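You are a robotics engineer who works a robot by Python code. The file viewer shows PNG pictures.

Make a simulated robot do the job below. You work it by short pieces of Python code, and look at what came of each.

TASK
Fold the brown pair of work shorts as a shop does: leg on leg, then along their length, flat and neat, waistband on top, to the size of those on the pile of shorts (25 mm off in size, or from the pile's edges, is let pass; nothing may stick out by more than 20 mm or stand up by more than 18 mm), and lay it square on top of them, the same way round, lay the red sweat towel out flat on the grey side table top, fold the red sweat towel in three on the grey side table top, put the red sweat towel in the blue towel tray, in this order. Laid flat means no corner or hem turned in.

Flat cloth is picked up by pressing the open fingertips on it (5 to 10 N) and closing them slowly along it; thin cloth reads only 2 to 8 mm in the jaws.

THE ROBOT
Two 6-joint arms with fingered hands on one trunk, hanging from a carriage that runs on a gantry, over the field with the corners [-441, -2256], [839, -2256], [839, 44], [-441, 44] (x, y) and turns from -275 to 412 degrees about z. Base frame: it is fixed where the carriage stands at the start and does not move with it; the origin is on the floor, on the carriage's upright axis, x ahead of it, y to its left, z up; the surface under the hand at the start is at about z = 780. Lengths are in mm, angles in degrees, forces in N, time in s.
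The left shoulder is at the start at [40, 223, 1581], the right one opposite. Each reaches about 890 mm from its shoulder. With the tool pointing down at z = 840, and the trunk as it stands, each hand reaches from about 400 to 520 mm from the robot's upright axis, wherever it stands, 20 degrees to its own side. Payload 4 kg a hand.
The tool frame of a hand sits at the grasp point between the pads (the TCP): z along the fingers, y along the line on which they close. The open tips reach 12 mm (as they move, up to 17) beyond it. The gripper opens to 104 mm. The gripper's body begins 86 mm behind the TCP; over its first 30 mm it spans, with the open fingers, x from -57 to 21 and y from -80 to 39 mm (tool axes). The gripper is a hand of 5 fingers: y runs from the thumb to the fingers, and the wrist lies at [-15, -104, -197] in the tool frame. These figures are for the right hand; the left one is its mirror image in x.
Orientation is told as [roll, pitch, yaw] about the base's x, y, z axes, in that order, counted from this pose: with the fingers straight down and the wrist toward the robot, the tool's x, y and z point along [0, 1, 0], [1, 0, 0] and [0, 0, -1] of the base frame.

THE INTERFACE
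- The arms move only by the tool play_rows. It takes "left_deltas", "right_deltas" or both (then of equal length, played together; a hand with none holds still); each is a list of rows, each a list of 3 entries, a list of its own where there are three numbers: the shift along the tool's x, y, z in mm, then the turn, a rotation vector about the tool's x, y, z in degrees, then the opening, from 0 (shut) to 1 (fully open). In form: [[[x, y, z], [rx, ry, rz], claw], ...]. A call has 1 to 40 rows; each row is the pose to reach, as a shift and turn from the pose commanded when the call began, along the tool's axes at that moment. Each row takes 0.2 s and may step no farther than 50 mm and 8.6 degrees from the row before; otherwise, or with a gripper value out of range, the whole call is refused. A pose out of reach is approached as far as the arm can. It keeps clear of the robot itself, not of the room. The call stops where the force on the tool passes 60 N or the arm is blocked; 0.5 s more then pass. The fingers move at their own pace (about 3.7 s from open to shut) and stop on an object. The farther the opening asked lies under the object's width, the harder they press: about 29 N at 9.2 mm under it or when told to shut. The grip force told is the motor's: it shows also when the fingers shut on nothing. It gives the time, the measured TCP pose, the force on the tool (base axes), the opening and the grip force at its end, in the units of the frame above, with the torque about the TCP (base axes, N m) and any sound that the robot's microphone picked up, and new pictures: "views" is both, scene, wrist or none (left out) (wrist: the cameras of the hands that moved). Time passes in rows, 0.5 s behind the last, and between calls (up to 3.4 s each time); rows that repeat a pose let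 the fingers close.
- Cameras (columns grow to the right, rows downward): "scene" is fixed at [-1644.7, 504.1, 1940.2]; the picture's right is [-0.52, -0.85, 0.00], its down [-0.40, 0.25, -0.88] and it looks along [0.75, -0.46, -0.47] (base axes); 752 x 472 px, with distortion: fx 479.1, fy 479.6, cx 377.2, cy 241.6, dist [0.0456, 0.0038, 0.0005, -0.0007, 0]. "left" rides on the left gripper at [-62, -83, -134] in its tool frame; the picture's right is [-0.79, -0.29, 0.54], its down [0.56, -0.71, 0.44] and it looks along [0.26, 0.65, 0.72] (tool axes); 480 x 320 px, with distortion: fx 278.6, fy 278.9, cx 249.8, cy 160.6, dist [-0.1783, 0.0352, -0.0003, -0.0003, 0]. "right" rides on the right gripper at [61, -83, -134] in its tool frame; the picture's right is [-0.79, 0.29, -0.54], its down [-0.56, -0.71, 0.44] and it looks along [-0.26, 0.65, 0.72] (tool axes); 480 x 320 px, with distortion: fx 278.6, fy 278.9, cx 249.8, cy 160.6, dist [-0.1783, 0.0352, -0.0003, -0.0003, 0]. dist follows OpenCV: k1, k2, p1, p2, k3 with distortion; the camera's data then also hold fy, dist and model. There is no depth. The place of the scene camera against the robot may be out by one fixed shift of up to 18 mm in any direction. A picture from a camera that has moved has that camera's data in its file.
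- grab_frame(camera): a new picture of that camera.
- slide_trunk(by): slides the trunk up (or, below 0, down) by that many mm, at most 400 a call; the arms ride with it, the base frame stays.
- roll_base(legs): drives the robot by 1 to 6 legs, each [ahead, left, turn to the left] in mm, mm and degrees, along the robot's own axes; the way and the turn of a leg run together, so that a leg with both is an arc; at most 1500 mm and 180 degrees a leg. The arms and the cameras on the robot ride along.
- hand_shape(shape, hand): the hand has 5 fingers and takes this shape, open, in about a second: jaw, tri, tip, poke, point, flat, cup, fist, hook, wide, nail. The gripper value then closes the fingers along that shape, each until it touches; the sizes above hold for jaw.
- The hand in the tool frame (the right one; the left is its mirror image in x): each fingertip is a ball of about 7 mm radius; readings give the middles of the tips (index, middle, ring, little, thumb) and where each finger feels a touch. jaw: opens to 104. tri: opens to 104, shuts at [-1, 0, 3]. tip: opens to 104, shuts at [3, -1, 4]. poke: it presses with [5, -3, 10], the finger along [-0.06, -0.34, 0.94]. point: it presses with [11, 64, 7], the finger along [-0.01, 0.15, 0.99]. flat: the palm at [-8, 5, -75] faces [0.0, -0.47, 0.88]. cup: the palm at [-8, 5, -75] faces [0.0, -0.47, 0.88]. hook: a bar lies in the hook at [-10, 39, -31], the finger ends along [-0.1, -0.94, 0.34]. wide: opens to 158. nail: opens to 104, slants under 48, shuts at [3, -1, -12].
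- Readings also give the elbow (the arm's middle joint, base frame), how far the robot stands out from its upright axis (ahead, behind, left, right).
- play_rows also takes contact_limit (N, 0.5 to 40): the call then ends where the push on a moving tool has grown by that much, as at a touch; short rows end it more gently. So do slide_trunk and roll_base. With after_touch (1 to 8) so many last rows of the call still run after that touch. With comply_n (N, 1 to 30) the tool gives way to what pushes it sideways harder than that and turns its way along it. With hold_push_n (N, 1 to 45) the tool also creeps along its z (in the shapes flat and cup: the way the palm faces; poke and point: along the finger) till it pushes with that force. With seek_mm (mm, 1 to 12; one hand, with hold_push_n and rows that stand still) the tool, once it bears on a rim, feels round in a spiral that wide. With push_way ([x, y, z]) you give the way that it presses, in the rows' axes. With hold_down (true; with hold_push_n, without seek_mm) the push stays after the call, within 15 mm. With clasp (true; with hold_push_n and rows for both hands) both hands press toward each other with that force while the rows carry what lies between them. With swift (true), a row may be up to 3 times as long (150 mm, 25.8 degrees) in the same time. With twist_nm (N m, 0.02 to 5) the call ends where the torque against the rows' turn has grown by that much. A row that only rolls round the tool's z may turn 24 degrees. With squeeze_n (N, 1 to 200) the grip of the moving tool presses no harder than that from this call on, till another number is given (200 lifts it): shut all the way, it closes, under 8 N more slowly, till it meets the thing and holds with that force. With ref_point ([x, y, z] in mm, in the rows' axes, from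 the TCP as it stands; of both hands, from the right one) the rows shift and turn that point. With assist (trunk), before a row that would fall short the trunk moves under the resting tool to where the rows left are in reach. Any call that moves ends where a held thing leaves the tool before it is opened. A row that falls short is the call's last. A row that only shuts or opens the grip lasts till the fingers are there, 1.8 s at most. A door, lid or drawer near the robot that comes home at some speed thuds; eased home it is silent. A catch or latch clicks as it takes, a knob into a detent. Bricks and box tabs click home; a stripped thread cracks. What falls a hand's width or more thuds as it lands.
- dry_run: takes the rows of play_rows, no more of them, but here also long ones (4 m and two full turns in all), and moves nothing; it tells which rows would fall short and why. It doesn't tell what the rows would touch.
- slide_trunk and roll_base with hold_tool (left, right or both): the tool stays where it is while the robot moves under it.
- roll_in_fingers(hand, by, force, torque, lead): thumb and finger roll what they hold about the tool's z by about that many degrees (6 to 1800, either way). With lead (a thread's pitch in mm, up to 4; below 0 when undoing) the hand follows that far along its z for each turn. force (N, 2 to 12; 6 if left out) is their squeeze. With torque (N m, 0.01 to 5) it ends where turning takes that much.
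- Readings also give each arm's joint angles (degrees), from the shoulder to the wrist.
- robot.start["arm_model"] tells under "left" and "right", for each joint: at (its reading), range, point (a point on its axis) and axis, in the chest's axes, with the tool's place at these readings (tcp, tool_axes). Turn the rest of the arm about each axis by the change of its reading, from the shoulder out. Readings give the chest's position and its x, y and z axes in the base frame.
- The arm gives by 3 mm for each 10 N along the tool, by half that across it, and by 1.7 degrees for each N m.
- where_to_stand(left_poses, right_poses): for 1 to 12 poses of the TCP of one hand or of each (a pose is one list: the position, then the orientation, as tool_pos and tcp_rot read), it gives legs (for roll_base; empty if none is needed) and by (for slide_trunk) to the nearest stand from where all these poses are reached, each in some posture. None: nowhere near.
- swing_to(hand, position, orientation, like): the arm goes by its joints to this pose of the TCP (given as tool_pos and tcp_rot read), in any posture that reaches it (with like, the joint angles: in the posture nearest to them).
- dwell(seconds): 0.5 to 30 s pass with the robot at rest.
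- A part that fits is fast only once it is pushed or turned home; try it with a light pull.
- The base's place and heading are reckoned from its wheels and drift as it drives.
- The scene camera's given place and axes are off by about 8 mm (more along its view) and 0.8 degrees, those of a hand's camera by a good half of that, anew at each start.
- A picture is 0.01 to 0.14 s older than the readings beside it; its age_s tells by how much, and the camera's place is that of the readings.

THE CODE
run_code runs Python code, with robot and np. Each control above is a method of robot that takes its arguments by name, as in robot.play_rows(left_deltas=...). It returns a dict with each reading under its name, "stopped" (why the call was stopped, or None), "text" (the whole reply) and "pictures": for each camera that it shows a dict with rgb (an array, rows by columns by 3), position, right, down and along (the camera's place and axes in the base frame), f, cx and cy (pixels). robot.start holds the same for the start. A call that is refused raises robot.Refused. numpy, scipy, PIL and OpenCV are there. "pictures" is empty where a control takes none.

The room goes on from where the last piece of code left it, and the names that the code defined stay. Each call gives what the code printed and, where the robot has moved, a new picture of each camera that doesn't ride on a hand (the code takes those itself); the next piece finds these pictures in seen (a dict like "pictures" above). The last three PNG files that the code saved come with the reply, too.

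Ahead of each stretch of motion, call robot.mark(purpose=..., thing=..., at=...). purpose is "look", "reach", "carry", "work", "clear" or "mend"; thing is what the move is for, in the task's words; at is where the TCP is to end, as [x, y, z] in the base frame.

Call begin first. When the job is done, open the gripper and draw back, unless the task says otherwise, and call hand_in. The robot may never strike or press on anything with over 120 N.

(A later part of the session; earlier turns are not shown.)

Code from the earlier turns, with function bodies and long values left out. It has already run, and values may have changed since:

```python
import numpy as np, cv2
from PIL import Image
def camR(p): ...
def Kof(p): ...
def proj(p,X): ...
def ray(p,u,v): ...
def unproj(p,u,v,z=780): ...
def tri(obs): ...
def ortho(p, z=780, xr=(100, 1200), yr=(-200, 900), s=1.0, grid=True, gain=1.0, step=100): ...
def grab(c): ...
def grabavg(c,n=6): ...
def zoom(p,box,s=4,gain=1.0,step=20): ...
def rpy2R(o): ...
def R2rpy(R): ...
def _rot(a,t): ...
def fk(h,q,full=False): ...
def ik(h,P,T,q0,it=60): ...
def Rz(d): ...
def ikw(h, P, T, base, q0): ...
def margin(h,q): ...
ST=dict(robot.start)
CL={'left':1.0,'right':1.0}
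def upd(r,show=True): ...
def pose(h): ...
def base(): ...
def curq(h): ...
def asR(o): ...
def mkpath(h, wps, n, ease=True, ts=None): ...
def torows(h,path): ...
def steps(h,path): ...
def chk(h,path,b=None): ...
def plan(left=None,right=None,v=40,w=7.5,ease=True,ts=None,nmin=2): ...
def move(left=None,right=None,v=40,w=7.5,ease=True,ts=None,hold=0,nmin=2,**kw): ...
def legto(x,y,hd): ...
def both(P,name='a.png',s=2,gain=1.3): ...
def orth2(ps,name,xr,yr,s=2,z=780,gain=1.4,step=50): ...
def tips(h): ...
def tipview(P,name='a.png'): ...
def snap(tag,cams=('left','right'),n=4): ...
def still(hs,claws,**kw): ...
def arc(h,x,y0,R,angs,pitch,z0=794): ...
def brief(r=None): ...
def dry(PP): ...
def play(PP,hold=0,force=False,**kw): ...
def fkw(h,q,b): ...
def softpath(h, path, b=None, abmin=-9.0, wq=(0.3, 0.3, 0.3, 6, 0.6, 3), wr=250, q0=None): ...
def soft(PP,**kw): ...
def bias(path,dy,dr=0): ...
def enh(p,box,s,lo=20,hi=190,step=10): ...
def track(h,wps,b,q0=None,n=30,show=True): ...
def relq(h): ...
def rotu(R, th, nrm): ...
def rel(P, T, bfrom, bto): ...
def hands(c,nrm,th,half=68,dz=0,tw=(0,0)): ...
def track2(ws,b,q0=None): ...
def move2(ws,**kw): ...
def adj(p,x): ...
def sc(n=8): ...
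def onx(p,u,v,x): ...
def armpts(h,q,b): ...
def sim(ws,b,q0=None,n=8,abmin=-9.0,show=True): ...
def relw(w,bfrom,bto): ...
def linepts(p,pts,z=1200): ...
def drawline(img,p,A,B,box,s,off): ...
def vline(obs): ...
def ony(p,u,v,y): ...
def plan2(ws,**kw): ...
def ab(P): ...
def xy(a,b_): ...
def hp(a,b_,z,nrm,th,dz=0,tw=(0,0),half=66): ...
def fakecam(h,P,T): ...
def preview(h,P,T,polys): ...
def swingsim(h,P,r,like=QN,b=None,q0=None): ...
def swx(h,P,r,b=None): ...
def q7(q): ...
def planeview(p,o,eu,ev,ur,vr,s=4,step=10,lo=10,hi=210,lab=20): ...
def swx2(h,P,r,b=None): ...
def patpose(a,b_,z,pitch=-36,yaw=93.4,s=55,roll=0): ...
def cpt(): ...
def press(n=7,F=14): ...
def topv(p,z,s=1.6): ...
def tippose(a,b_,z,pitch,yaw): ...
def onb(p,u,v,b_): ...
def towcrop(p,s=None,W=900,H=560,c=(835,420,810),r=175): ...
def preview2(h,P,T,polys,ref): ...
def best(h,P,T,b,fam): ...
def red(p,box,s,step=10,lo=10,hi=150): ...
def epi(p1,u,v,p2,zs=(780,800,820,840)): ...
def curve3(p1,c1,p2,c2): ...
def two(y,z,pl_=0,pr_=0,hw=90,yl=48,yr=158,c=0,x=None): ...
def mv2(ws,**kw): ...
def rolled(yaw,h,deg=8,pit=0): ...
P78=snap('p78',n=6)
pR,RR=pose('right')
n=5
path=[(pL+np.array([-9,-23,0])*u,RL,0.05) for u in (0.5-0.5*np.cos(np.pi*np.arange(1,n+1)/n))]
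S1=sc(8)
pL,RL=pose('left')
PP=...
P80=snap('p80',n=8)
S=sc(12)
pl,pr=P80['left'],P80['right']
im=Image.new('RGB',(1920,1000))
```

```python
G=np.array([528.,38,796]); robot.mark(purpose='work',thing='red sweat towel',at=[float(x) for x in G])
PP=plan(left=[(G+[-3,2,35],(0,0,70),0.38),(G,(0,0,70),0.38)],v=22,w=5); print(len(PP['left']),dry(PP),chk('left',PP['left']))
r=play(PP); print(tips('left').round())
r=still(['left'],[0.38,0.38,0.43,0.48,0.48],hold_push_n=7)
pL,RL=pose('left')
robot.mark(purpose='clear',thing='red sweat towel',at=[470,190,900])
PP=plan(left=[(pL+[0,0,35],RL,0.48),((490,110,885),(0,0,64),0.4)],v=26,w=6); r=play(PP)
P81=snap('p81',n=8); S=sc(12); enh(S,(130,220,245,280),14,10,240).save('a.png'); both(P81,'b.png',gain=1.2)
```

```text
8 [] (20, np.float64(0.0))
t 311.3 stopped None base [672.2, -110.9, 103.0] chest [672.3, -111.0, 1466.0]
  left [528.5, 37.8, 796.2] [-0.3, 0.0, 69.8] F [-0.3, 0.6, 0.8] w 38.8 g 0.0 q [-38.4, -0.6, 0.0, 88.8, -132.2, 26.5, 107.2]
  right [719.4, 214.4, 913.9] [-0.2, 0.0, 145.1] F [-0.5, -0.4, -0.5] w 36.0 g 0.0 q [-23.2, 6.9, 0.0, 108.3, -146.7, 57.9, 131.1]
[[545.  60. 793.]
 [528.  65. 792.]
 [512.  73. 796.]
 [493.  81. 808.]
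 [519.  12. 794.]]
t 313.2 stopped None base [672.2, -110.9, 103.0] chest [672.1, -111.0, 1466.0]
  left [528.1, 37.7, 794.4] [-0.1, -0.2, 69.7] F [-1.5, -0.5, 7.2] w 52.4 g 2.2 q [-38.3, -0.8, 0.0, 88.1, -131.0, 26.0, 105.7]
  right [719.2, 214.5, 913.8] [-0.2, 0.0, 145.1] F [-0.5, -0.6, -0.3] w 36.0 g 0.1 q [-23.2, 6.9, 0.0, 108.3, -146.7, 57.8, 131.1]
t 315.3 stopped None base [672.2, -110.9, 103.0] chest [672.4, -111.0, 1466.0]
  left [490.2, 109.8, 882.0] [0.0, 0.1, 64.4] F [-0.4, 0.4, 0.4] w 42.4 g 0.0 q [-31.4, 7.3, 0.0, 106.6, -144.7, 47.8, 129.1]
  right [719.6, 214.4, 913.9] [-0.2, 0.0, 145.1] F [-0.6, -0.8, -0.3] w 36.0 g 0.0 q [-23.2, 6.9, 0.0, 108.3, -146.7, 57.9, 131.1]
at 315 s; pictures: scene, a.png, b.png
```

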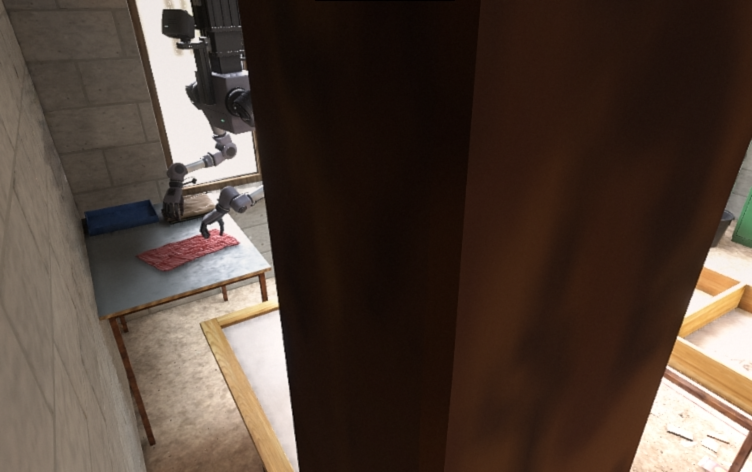

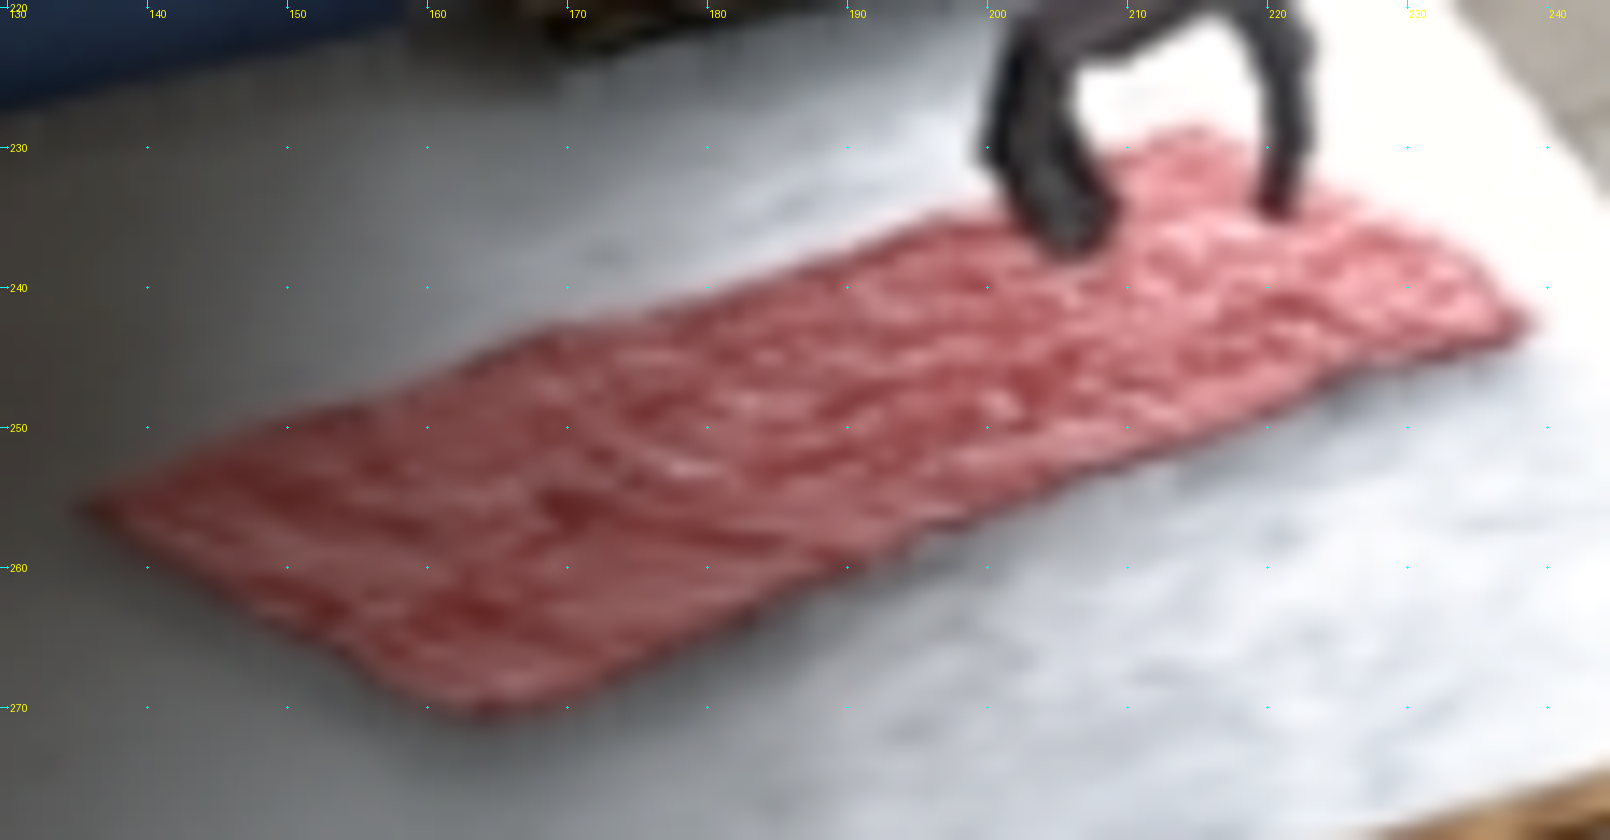

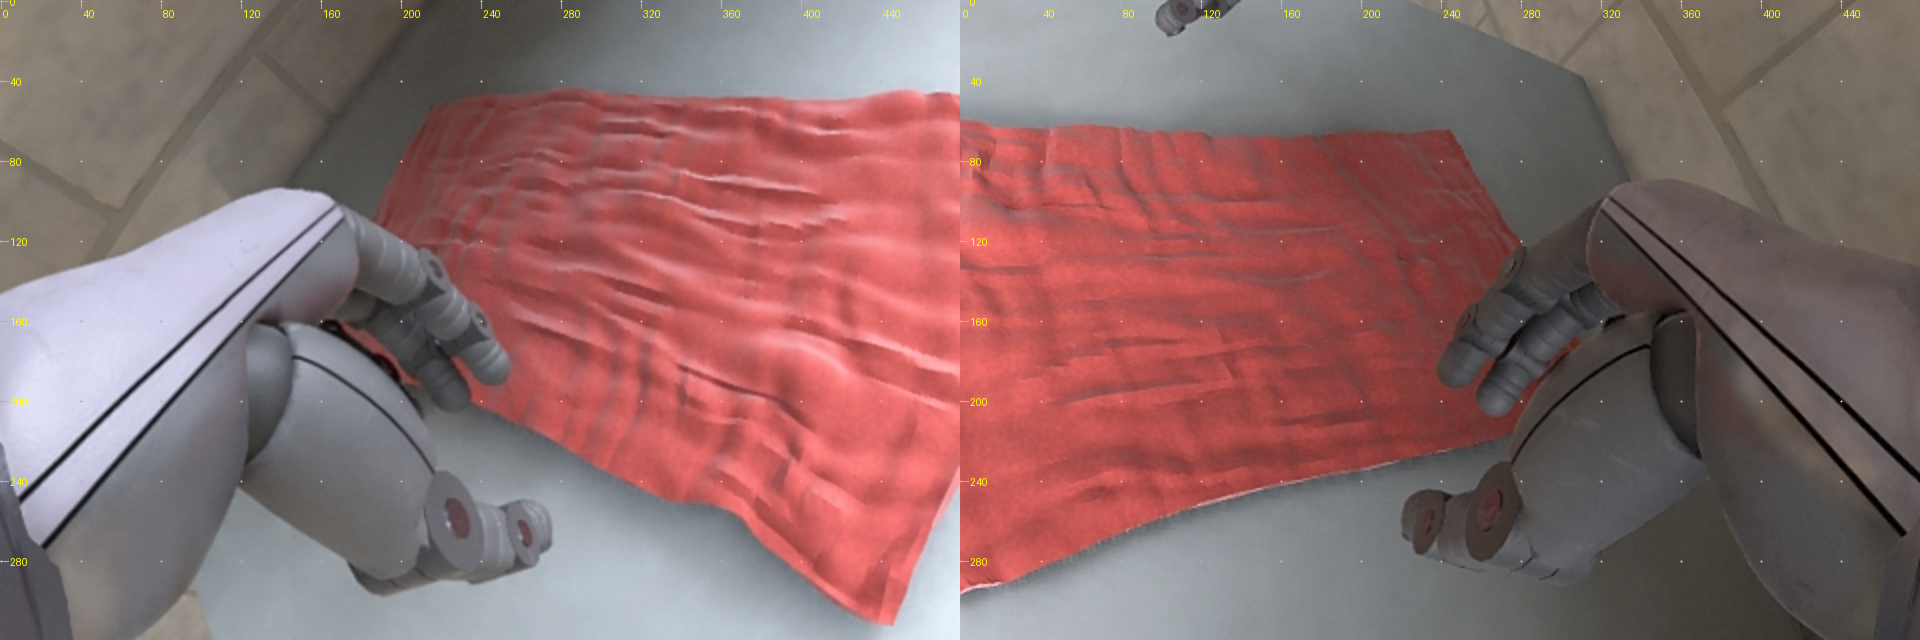

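```python
C1=np.array([432,371.]);C2=np.array([662,455.]);C3=np.array([744,63.]);C4=np.array([519,-3.])
uL=(C1-C4)/np.linalg.norm(C1-C4); uR=(C2-C3)/np.linalg.norm(C2-C3); wF=(C2-C1)/np.linalg.norm(C2-C1)
print(np.degrees(np.arctan2(*uL[::-1])),np.degrees(np.arctan2(*uR[::-1])),np.degrees(np.arctan2(*wF[::-1])))
gL=C1+30*wF-24*uL; gR=C2-30*wF-24*uR; b=base()
for inw in (18,24,30,36):
  for pit in (0,):
    print(inw)
    track('left',[(np.r_[gL,850],(0,0,103-inw)),(np.r_[gL,794],(0,0,103-inw)),(np.r_[gL-100*uL,885],(0,-10,103-inw))],b)
    track('right',[(np.r_[gR,850],(0,0,103+inw)),(np.r_[gR,794],(0,0,103+inw)),(np.r_[gR-100*uR,885],(0,-10,103+inw))],b)
```

```text
103.09527294751382 101.81497523622323 20.06307266608825
18
left [465.6 357.9 850. ] [ 0.  0. 85.] q [   6.9   -2.4   70.5 -164.    42.7  154.8] err 15.3 min|q5| 43 minab -2 dq 2
left [465.6 357.9 794. ] [ 0.  0. 85.] q [  11.2   -2.2   52.7 -162.2   29.6  148.9] err 14.8 min|q5| 30 minab -2 dq 1
left [488.3 260.5 885. ] [  0. -10.  85.] q [ -15.8   -2.1   94.5 -158.9   35.5  148.2] err 0.1 min|q5| 30 minab -2 dq 2
right [638.7 421.2 850. ] [  0.   0. 121.] q [  11.2   -3.3   64.9 -164.    41.3  155.2] err 20.1 min|q5| 41 minab -3 dq 2
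right [638.7 421.2 794. ] [  0.   0. 121.] q [  16.4   -3.    45.2 -162.6   27.2  148.9] err 19.5 min|q5| 27 minab -3 dq 1
right [659.2 323.3 885. ] [  0. -10. 121.] q [ -12.1   -3.7   91.5 -161.    36.   148.7] err 0.1 min|q5| 28 minab -4 dq 3
24
left [465.6 357.9 850. ] [ 0.  0. 79.] q [   7.8   -1.4   68.4 -161.    43.4  145.7] err 0.1 min|q5| 43 minab -1 dq 2
left [465.6 357.9 794. ] [ 0.  0. 79.] q [  12.2   -1.5   50.  -154.1   30.4  137.1] err 0.0 min|q5| 30 minab -2 dq 1
left [488.3 260.5 885. ] [  0. -10.  79.] q [ -14.7   -0.5   92.5 -151.    37.2  138.8] err 0.1 min|q5| 31 minab -1 dq 2
right [638.7 421.2 850. ] [  0.   0. 127.] q [  12.2   -2.4   62.6 -161.9   41.9  145.8] err 0.2 min|q5| 42 minab -2 dq 2
right [638.7 421.2 794. ] [  0.   0. 127.] q [  17.5   -2.4   42.1 -153.7   27.7  136.1] err 0.0 min|q5| 28 minab -2 dq 1
right [659.2 323.3 885. ] [  0. -10. 127.] q [ -10.9   -2.1   89.4 -153.1   37.7  139.4] err 0.1 min|q5| 29 minab -2 dq 3
30
left [465.6 357.9 850. ] [ 0.  0. 73.] q [   8.9   -0.6   66.1 -155.5   44.7  137. ] err 0.1 min|q5| 45 minab -1 dq 2
left [465.6 357.9 794. ] [ 0.  0. 73.] q [  13.5   -0.9   47.2 -147.3   31.9  126.3] err 0.0 min|q5| 32 minab -1 dq 1
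left [488.3 260.5 885. ] [  0. -10.  73.] q [ -13.4    0.9   90.6 -144.2   39.7  130.3] err 0.1 min|q5| 33 minab -1 dq 2
right [638.7 421.2 850. ] [  0.   0. 133.] q [  13.3   -1.6   60.2 -156.1   43.1  136.8] err 0.2 min|q5| 43 minab -2 dq 2
right [638.7 421.2 794. ] [  0.   0. 133.] q [  18.9   -1.9   38.8 -146.1   29.1  124.4] err 0.0 min|q5| 29 minab -2 dq 1
right [659.2 323.3 885. ] [  0. -10. 133.] q [  -9.7   -0.7   87.4 -146.2   40.2  130.8] err 0.2 min|q5| 30 minab -2 dq 3
36
left [465.6 357.9 850. ] [ 0.  0. 67.] q [  10.2    0.1   63.7 -150.6   46.5  128.7] err 0.2 min|q5| 46 minab 0 dq 2
left [465.6 357.9 794. ] [ 0.  0. 67.] q [  14.9   -0.4   44.4 -141.8   34.1  116.6] err 0.0 min|q5| 34 minab -0 dq 1
left [488.3 260.5 885. ] [  0. -10.  67.] q [ -11.9    2.1   88.6 -138.6   42.9  122.7] err 0.1 min|q5| 35 minab -0 dq 2
right [638.7 421.2 850. ] [  0.   0. 139.] q [  14.7   -0.9   57.5 -151.1   44.7  128.2] err 0.2 min|q5| 45 minab -1 dq 3
right [638.7 421.2 794. ] [  0.   0. 139.] q [  20.6   -1.4   35.4 -140.    31.   113.9] err 0.1 min|q5| 31 minab -1 dq 1
right [659.2 323.3 885. ] [  0. -10. 139.] q [  -8.2    0.5   85.3 -140.6   43.2  123.2] err 0.2 min|q5| 32 minab -1 dq 3
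at 315 s; pictures: none, as the robot has not moved
```

```python
robot.mark(purpose='reach',thing='red sweat towel',at=[639,421,795])
PP=plan(left=[((466,335,845),(0,0,78),0.3)],right=[((645,398,845),(0,0,128),0.3)],v=34,w=6); print(len(PP['left']),dry(PP))
r=play(PP)
P82=snap('p82',n=8); both(P82,'b.png',gain=1.5)
orth2([P82['left'],P82['right']],'a.png',(400,720),(240,520),s=3,z=783,gain=1.6,step=20)
```

```text
10 []
t 317.7 stopped None base [672.2, -110.9, 103.0] chest [672.3, -110.9, 1466.0]
  left [466.7, 335.5, 845.5] [0.1, 0.0, 77.8] F [-0.6, 0.9, 0.3] w 32.8 g 0.1 q [4.3, -0.9, 0.0, 71.6, -159.4, 43.7, 143.6]
  right [645.6, 397.9, 845.3] [0.0, 0.2, 128.1] F [-0.1, -0.6, -0.2] w 32.0 g 0.2 q [8.1, -2.1, 0.0, 67.0, -160.9, 42.7, 144.3]
at 318 s; pictures: scene, b.png, a.png
```

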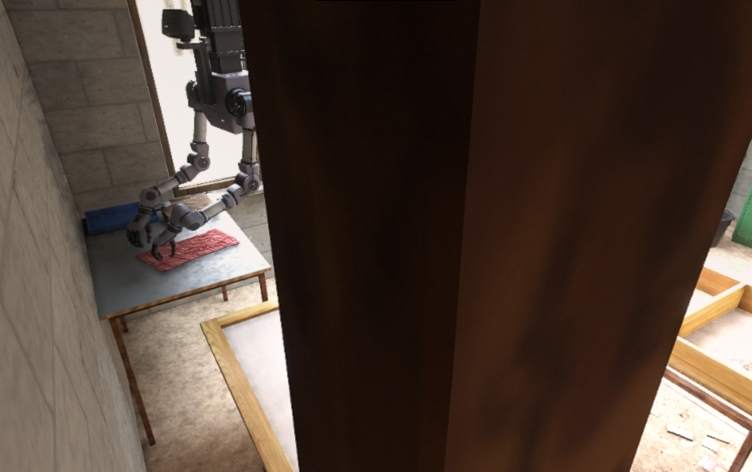

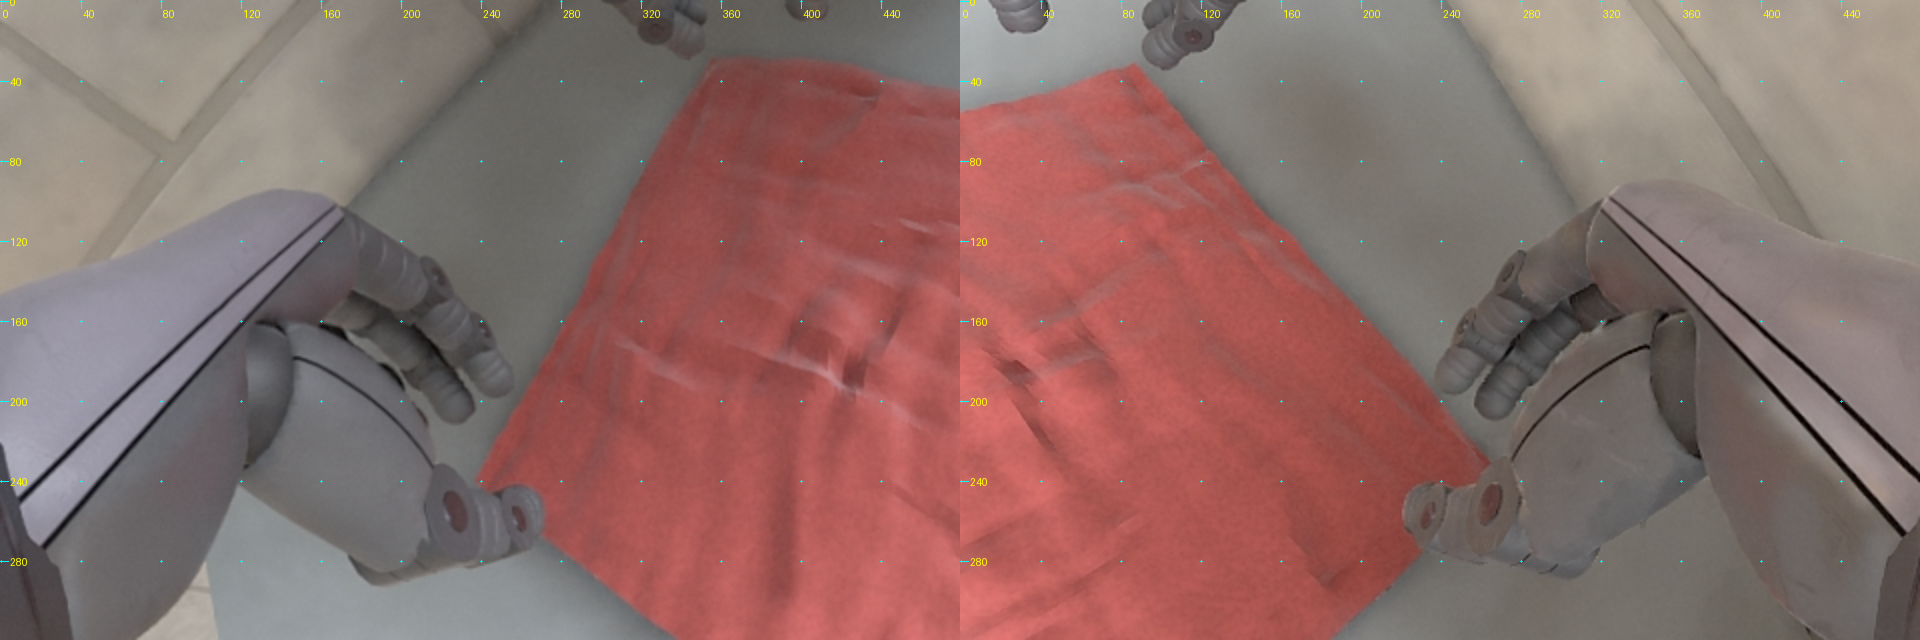

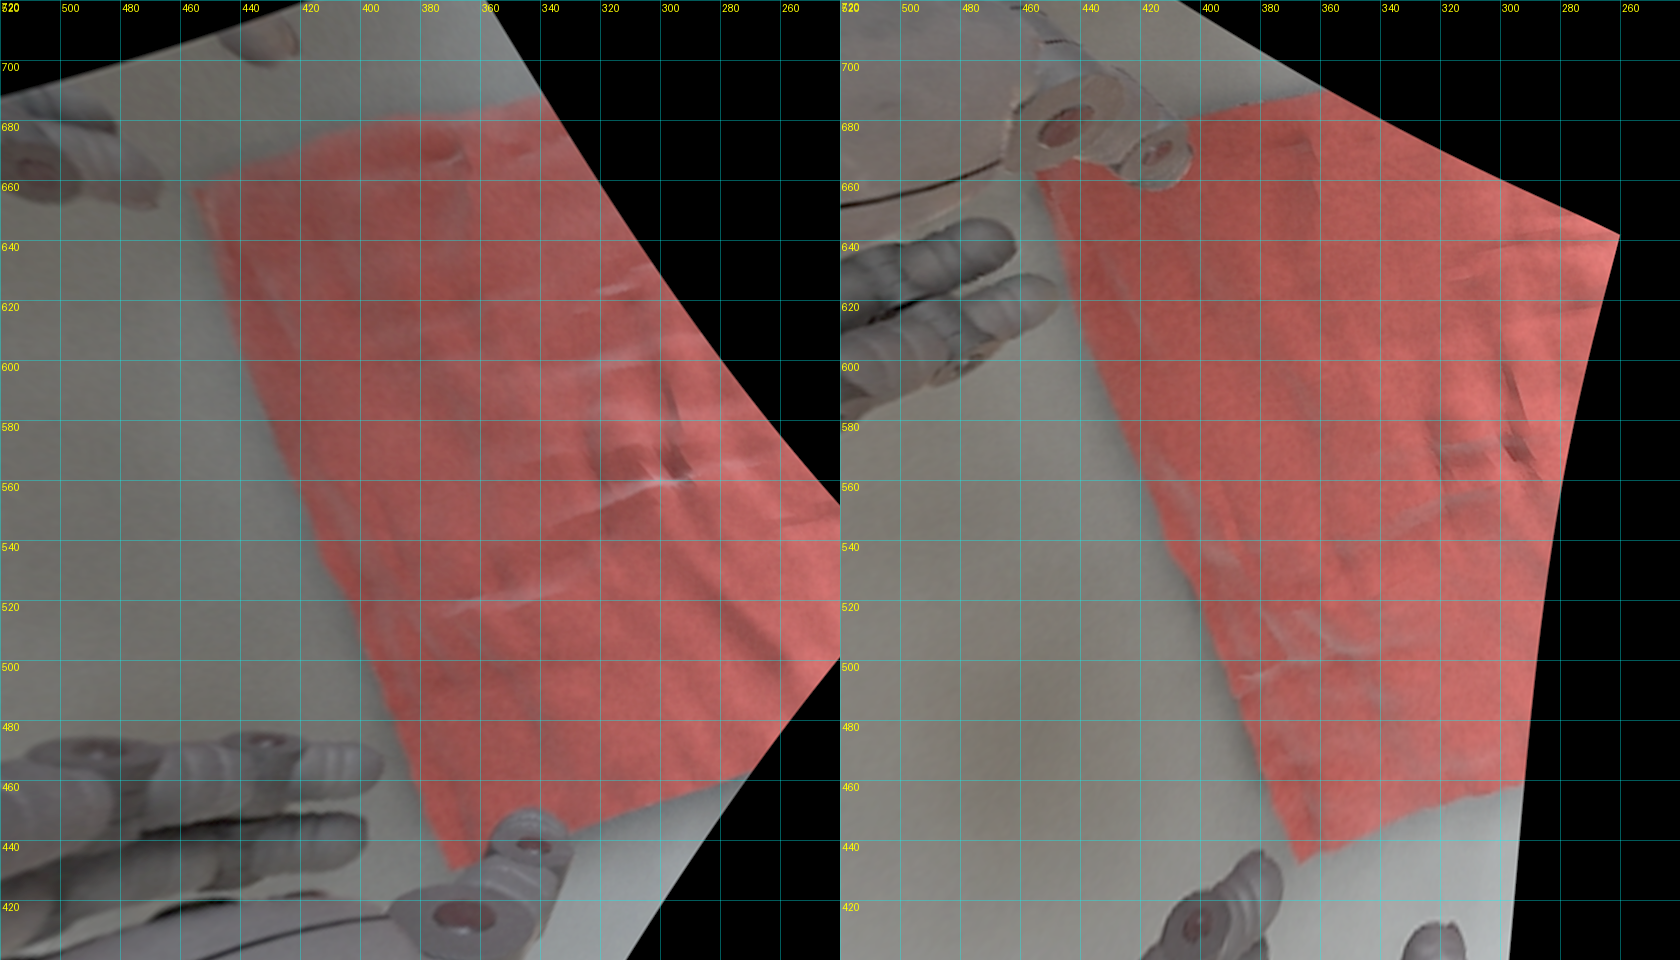

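```python
C1=np.array([431,369.]);C2=np.array([661,455.])
gL=np.array([465.6,353]); gR=np.array([642.4,419.8])
PP=plan(left=[(np.r_[gL,795.5],(0,-2,78),0.3)],right=[(np.r_[gR,795.5],(0,-2,128),0.3)],v=18,w=5); r=play(PP)
robot.mark(purpose='work',thing='red sweat towel',at=[642,420,794])
r=still(['left','right'],[0.3,0.3,0.26,0.22,0.18,0.14,0.10,0.05,0,0],hold_push_n=8)
P83=snap('p83',n=4)
pL,RL=pose('left'); pR,RR=pose('right')
PP=plan(left=[(pL+np.r_[-14*uL,28],RL,0)],right=[(pR+np.r_[-14*uR,28],RR,0)],v=12,w=5); r=play(PP)
P84=snap('p84',n=4)
im=Image.new('RGB',(1920,1900)); im.paste(red(P83['left'],(200,140,360,300),6,hi=200),(0,0)); im.paste(red(P83['right'],(140,140,300,300),6,hi=200),(960,0))
im.paste(red(P84['left'],(180,0,480,300),3.2,hi=200),(0,960)); im.paste(red(P84['right'],(20,0,320,300),3.2,hi=200),(960,960)); im.save('a.png')
```

```text
t 319.0 stopped None base [672.2, -111.0, 103.0] chest [672.3, -110.9, 1466.1]
  left [465.7, 352.8, 795.1] [-0.2, -1.8, 78.2] F [-0.3, 0.0, 3.5] w 32.8 g 0.1 q [10.5, -1.3, 0.0, 51.1, -149.5, 29.2, 132.5]
  right [642.2, 420.4, 795.6] [-0.3, -2.0, 127.7] F [-0.7, -1.0, 1.3] w 32.0 g 0.2 q [15.8, -2.0, 0.0, 43.4, -149.1, 26.3, 131.3]
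t 320.8 stopped stopped in row 4 (left hand): the held thing left the tool; the commanded pose is now the measured one base [672.2, -110.9, 103.0] chest [672.1, -110.6, 1466.0]
  left [465.1, 354.8, 794.1] [-0.2, -2.0, 78.3] F [-0.4, -0.5, 6.5] w 22.0 g 0.0 q [10.8, -1.3, 0.0, 50.2, -148.8, 28.5, 131.8]
  right [641.1, 422.0, 793.4] [-0.3, -2.2, 127.7] F [-1.1, -0.2, 2.7] w 16.0 g 6.4 q [16.4, -2.1, 0.0, 41.8, -147.9, 25.2, 130.0]
  !! stopped in row 4 (left hand) the held thing left the tool; the commanded pose is now the measured one
t 322.1 stopped None base [672.2, -110.9, 103.0] chest [672.3, -110.9, 1465.9]
  left [468.8, 339.4, 819.7] [-0.2, -1.8, 78.3] F [-0.1, 0.6, 0.1] w 0.0 g 12.6 q [5.6, -1.1, 0.0, 63.3, -154.7, 35.7, 138.7]
  right [645.2, 406.0, 819.8] [-0.3, -2.1, 127.7] F [-0.8, -0.1, -0.5] w 3.2 g 29.2 q [10.2, -1.8, 0.0, 57.5, -155.5, 33.8, 138.7]
at 322 s; pictures: scene, a.png
```

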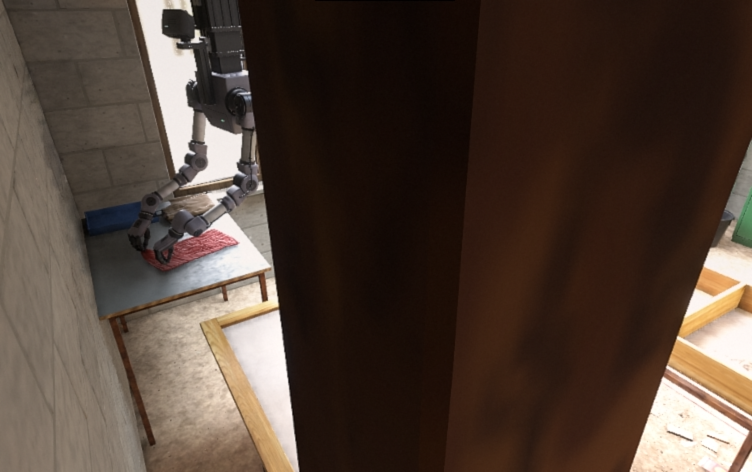

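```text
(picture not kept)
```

```python
P85=snap('p85',n=6)
orth2([P85['left'],P85['right']],'a.png',(400,600),(280,460),s=4.5,z=783,gain=1.6,step=20)
print(ST['left_fingertips'])
```

```text
[[-5.9, 4.2, 5.0], [9.8, 3.7, 3.0], [26.5, 4.1, 0.2], [44.9, 5.0, -11.5], [0.1, -4.4, 1.8]]
at 322 s; pictures: a.png
```

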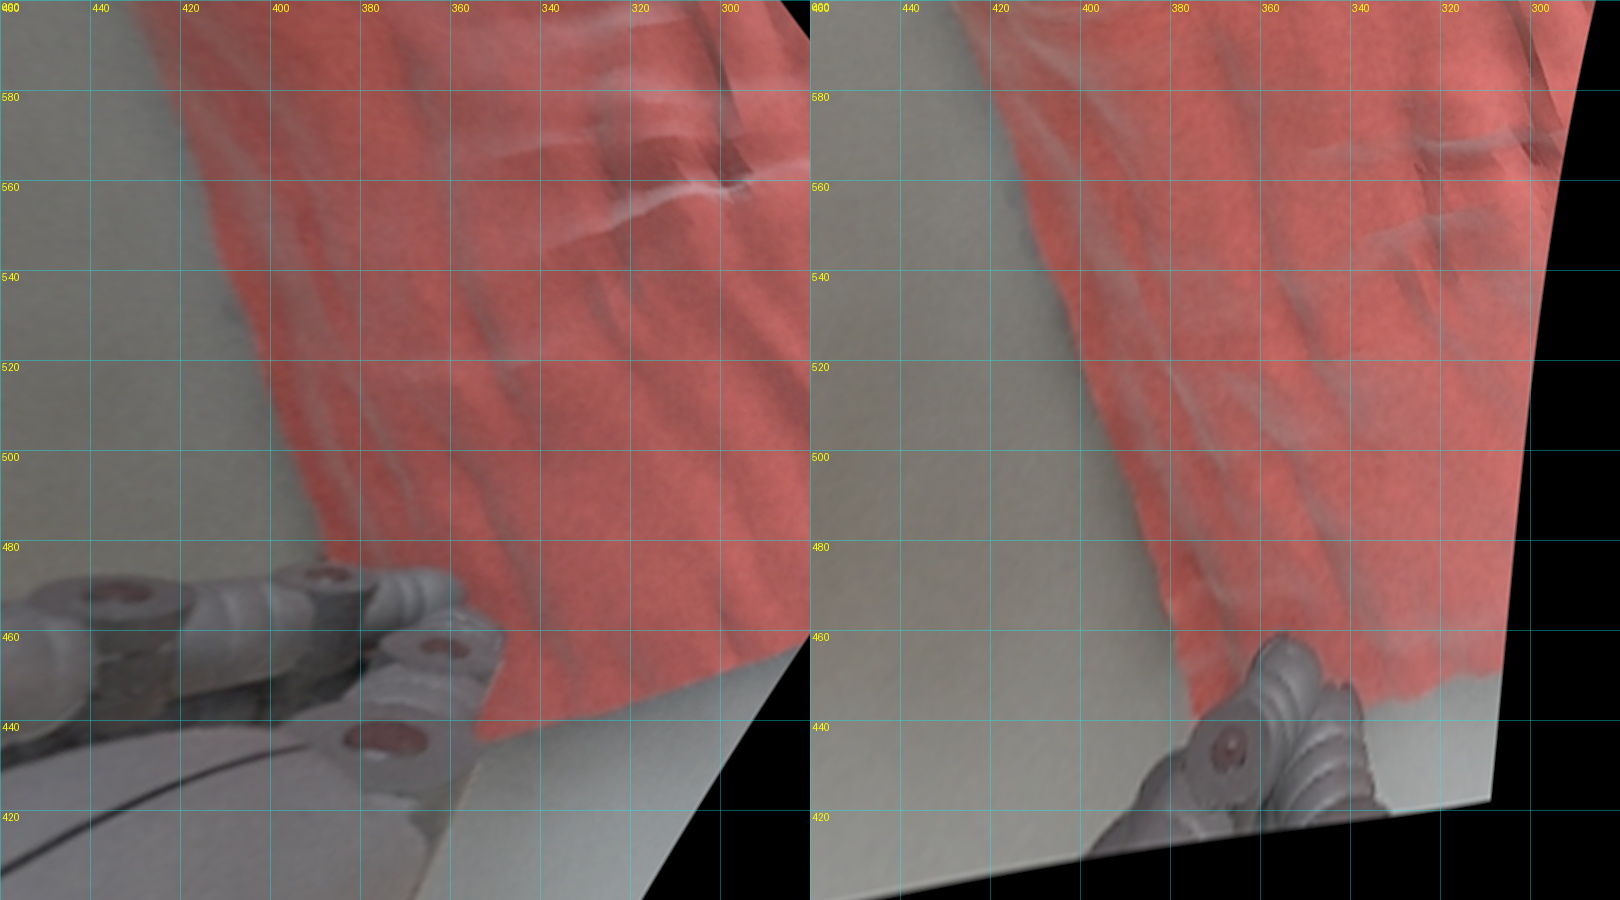

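```python
import inspect
print(pose('left'),pose('right'),base(),CL)
```

```text
(array([468.8, 339.4, 819.7]), array([[-1. ,  0.2,  0. ],
       [ 0.2,  1. ,  0. ],
       [-0. ,  0. , -1. ]])) (array([645.2, 406. , 819.8]), array([[-0.8, -0.6, -0. ],
       [-0.6,  0.8,  0. ],
       [-0. ,  0. , -1. ]])) (672.3, -110.9, 103.0, 1465.9) {'left': 0.0, 'right': 0.0}
at 322 s; pictures: none, as the robot has not moved
```

```python
S=snap('mendL'); p=sc()
zoom(p,(110,190,270,300),6,1.3).save('a.png')
Image.fromarray(np.hstack([S['left']['rgb'],S['right']['rgb']])).resize((1920,640),Image.BICUBIC).save('b.png')
orth2([S['left'],p],'c.png',(380,760),(200,520),s=2,z=783)
print(tips('left').round(),tips('right').round())
brief()
```

```text
[[475. 342. 815.]
 [460. 345. 817.]
 [444. 349. 820.]
 [426. 353. 831.]
 [468. 335. 818.]] [[634. 410. 816.]
 [647. 420. 817.]
 [663. 425. 820.]
 [677. 436. 833.]
 [646. 405. 820.]]
t 322.1 stopped None base [672.2, -110.9, 103.0] chest [672.3, -110.9, 1465.9]
  left [468.8, 339.4, 819.7] [-0.2, -1.8, 78.3] F [-0.1, 0.6, 0.1] w 0.0 g 12.6 q [5.6, -1.1, 0.0, 63.3, -154.7, 35.7, 138.7]
  right [645.2, 406.0, 819.8] [-0.3, -2.1, 127.7] F [-0.8, -0.1, -0.5] w 3.2 g 29.2 q [10.2, -1.8, 0.0, 57.5, -155.5, 33.8, 138.7]
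  !! stopped in row 4 (left hand) the held thing left the tool; the commanded pose is now the measured one
at 322 s; pictures: a.png, b.png, c.png
```

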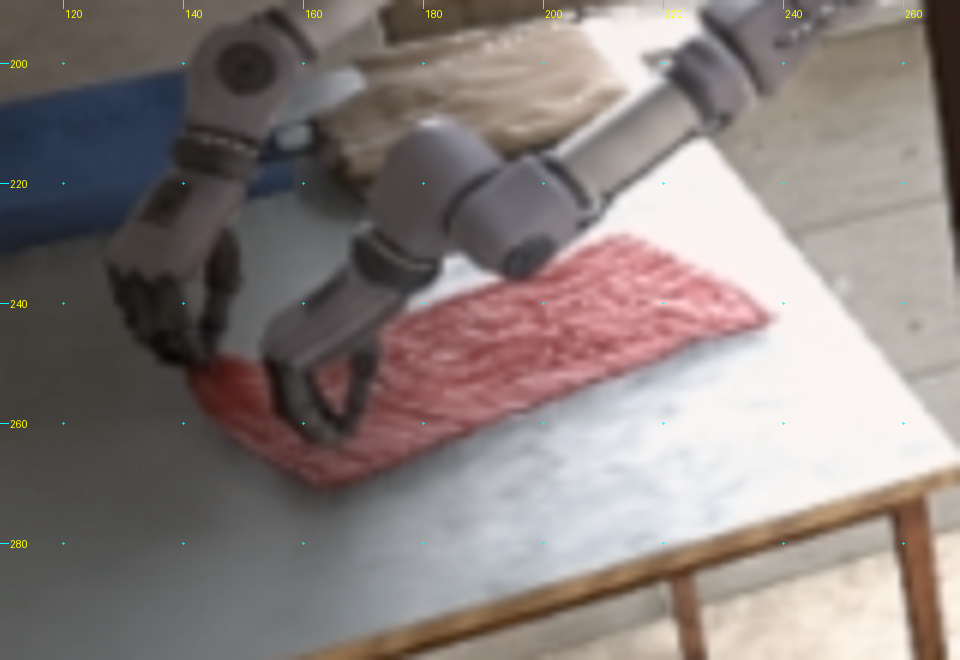

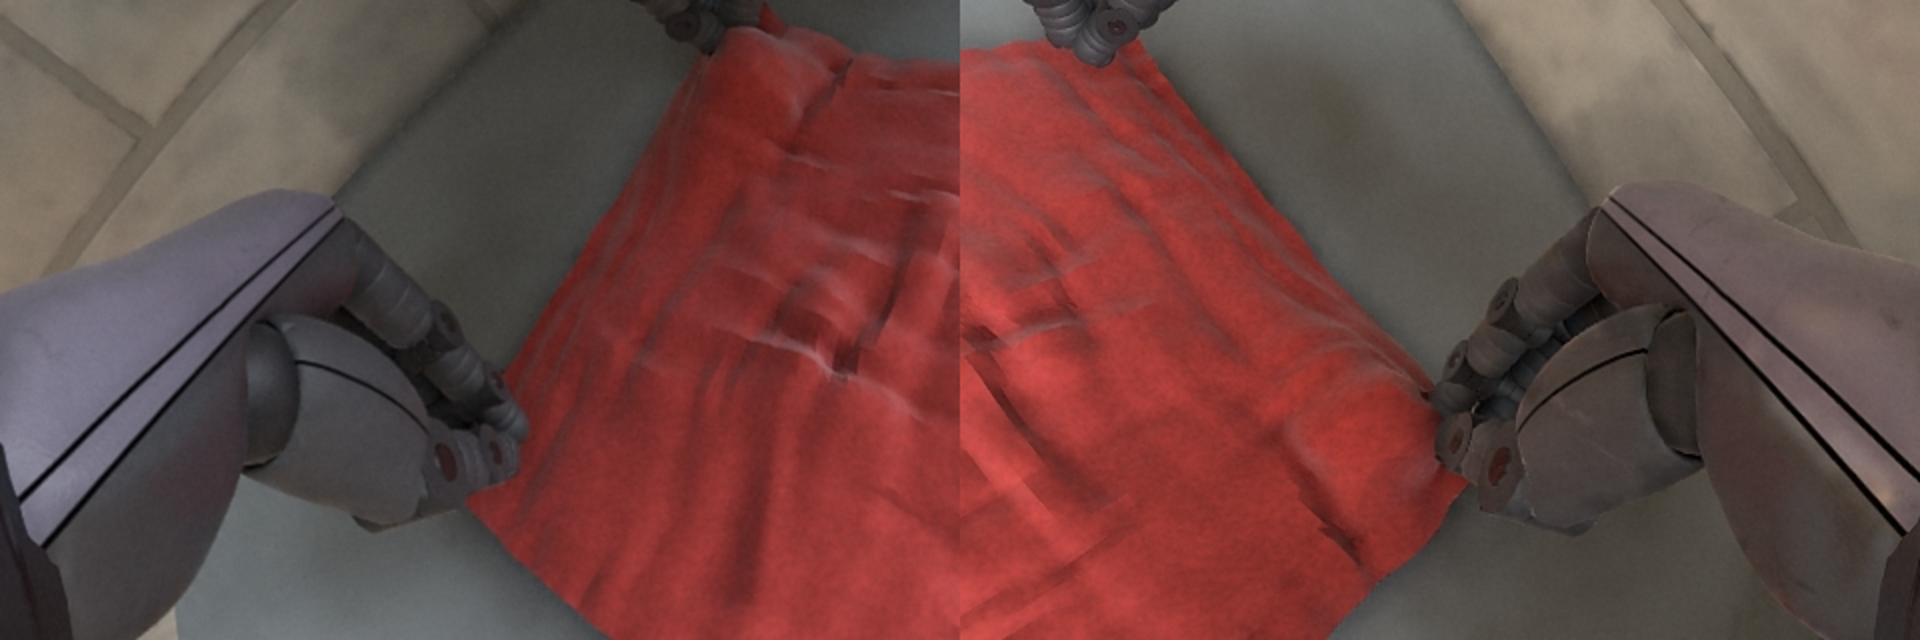

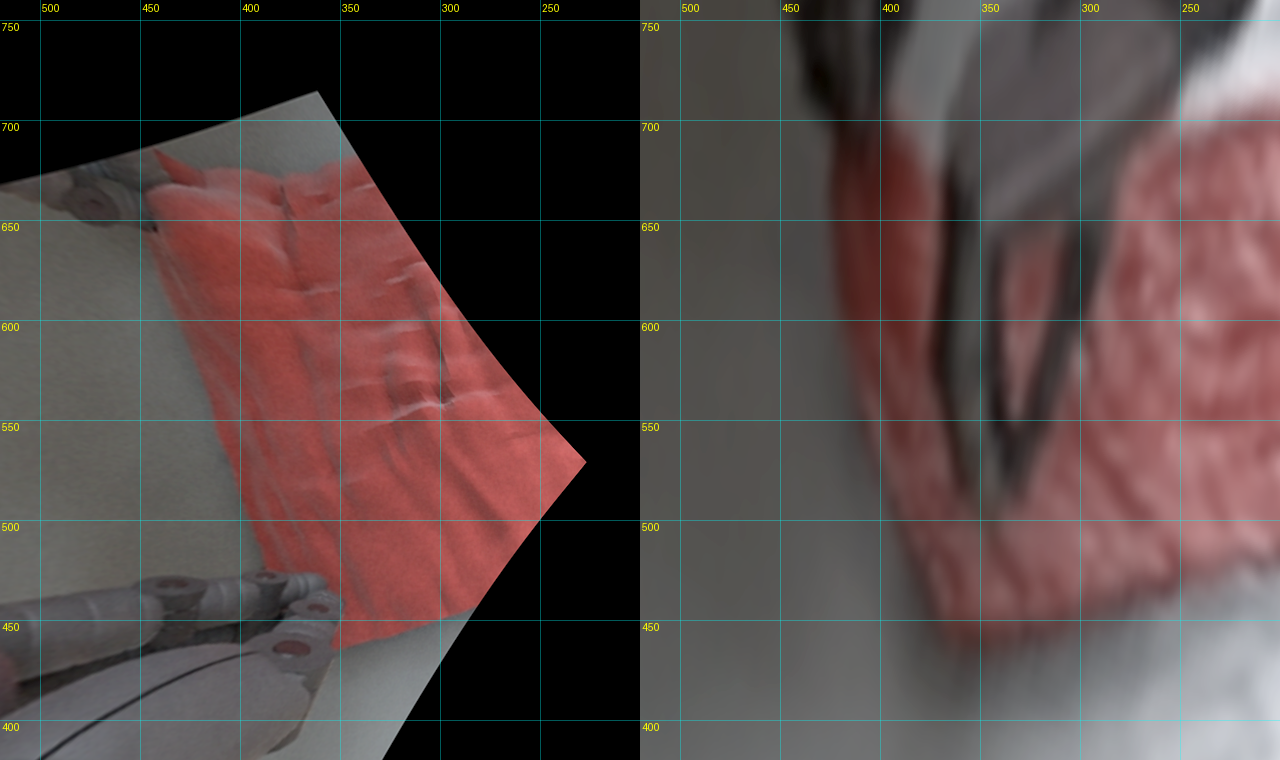

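```python
robot.mark(purpose='mend',thing='red sweat towel (far-left corner, first pinch came up empty)',at=[467,351,794])
R=rolled(78,'left',4)
PP=plan(left=[((468,346,812),R,0.33),((467,351,796),R,0.33)],v=6,nmin=8)
print(len(PP['left']),chk('left',PP['left']))
r=play(PP,hold=1)
print(tips('left').round())
S=snap('mendL2',('left',))
Image.fromarray(S['left']['rgb']).resize((1440,960),Image.BICUBIC).save('b.png')
print({k:v for k,v in r.items() if 'touch' in k})
```

```text
8 (1, np.float64(0.1))
t 323.6 stopped stopped in row 6 (right hand): the held thing left the tool; the commanded pose is now the measured one base [672.2, -110.9, 103.0] chest [672.3, -110.8, 1465.9]
  left [467.9, 347.9, 806.7] [4.0, 0.1, 78.1] F [-0.4, 0.5, 0.2] w 25.2 g 0.0 q [8.1, -2.6, 0.0, 59.7, -162.8, 33.7, 141.9]
  right [644.9, 406.5, 820.0] [-0.3, -2.1, 127.7] F [-0.8, -0.2, -0.2] w 0.0 g 29.0 q [10.2, -1.9, 0.0, 57.4, -155.5, 33.8, 138.6]
  !! stopped in row 6 (right hand) the held thing left the tool; the commanded pose is now the measured one
[[479. 368. 803.]
 [462. 370. 803.]
 [445. 374. 808.]
 [427. 379. 822.]
 [463. 325. 803.]]
{}
at 324 s; pictures: scene, b.png
```

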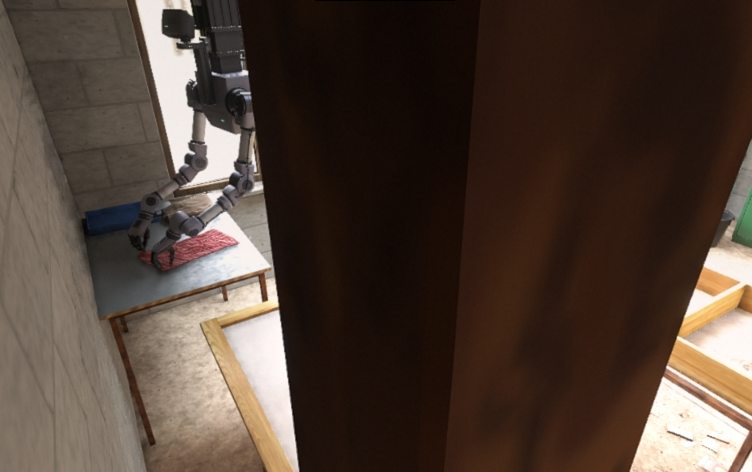

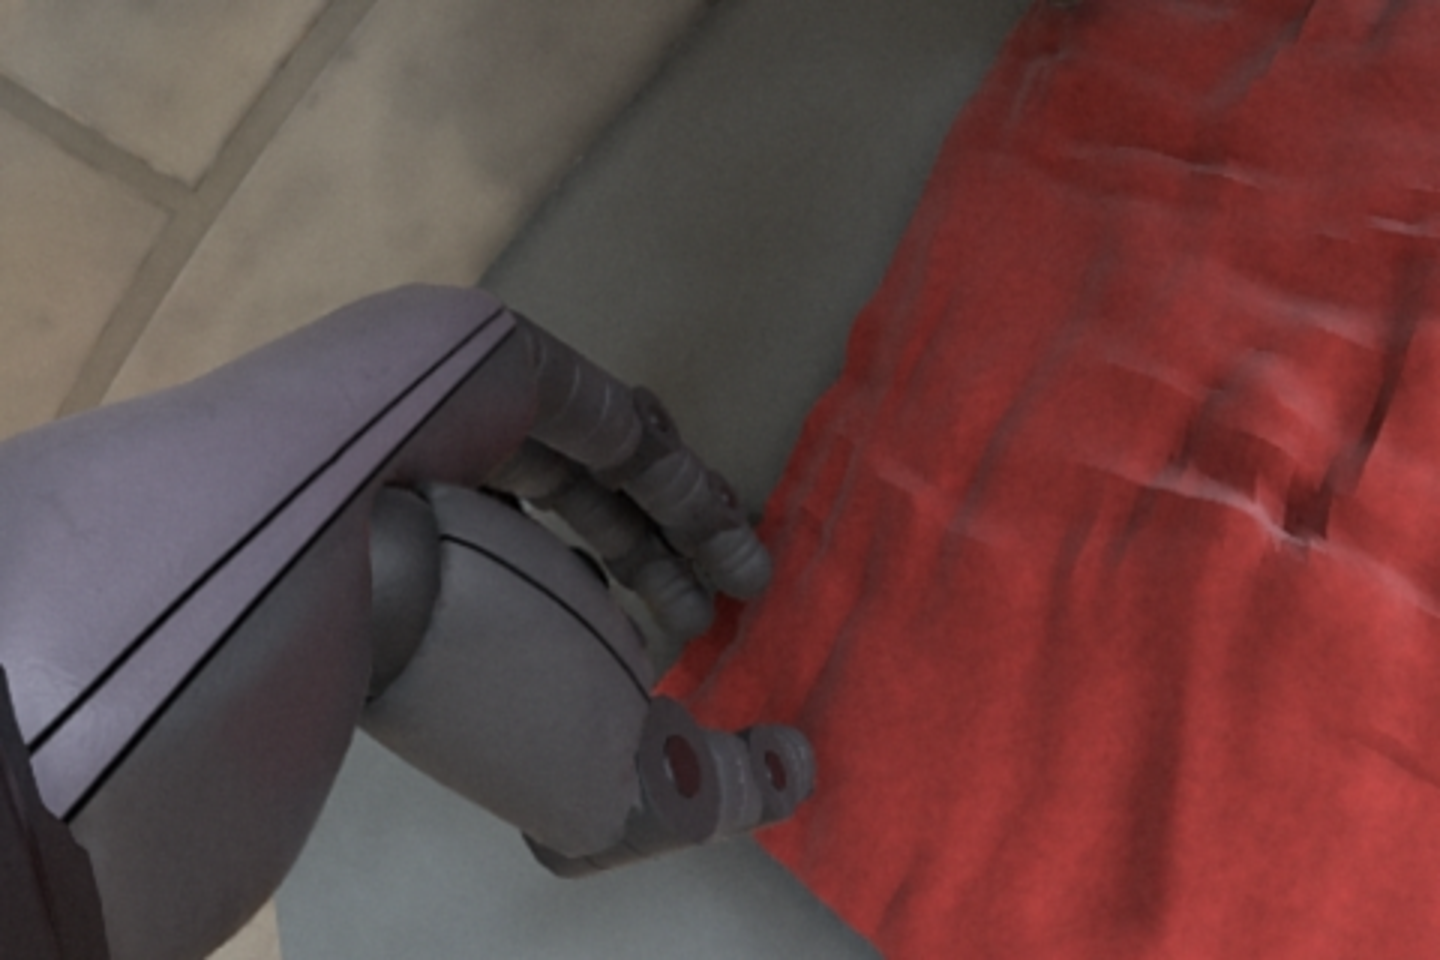

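```python
S=snap('mendR'); p=sc()
zoom(p,(110,190,270,300),6,1.3).save('a.png')
Image.fromarray(S['right']['rgb']).resize((1440,960),Image.BICUBIC).save('b.png')
orth2([S['left'],S['right']],'c.png',(380,760),(200,520),s=2,z=783)
print(tips('left').round(),tips('right').round())
r=None
print([k for k in ST])
```

```text
[[479. 368. 803.]
 [462. 370. 803.]
 [445. 374. 808.]
 [427. 379. 822.]
 [463. 325. 803.]] [[636. 408. 816.]
 [650. 416. 818.]
 [665. 424. 821.]
 [678. 436. 832.]
 [644. 410. 823.]]
['stopped', 'text', 't', 'left_tool_pos', 'left_tcp_rot', 'left_contact_force', 'left_wrist_torque', 'left_grip_width', 'left_grasp_force', 'left_shape', 'left_fingertips', 'left_joint angles', 'left_elbow', 'right_tool_pos', 'right_tcp_rot', 'right_contact_force', 'right_wrist_torque', 'right_grip_width', 'right_grasp_force', 'right_shape', 'right_fingertips', 'right_joint angles', 'right_elbow', 'trunk travel left (down, up)', 'robot x, y, heading', 'stands out', 'chest position', 'chest axes', 'pictures', 'arm_model', "left joints allow a turn about the tool's z of", "right joints allow a turn about the tool's z of", 'left_mean force', 'right_mean force', 'stopped in row 4 (left hand)', 'stopped in row 6 (right hand)']
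at 324 s; pictures: a.png, b.png, c.png
```

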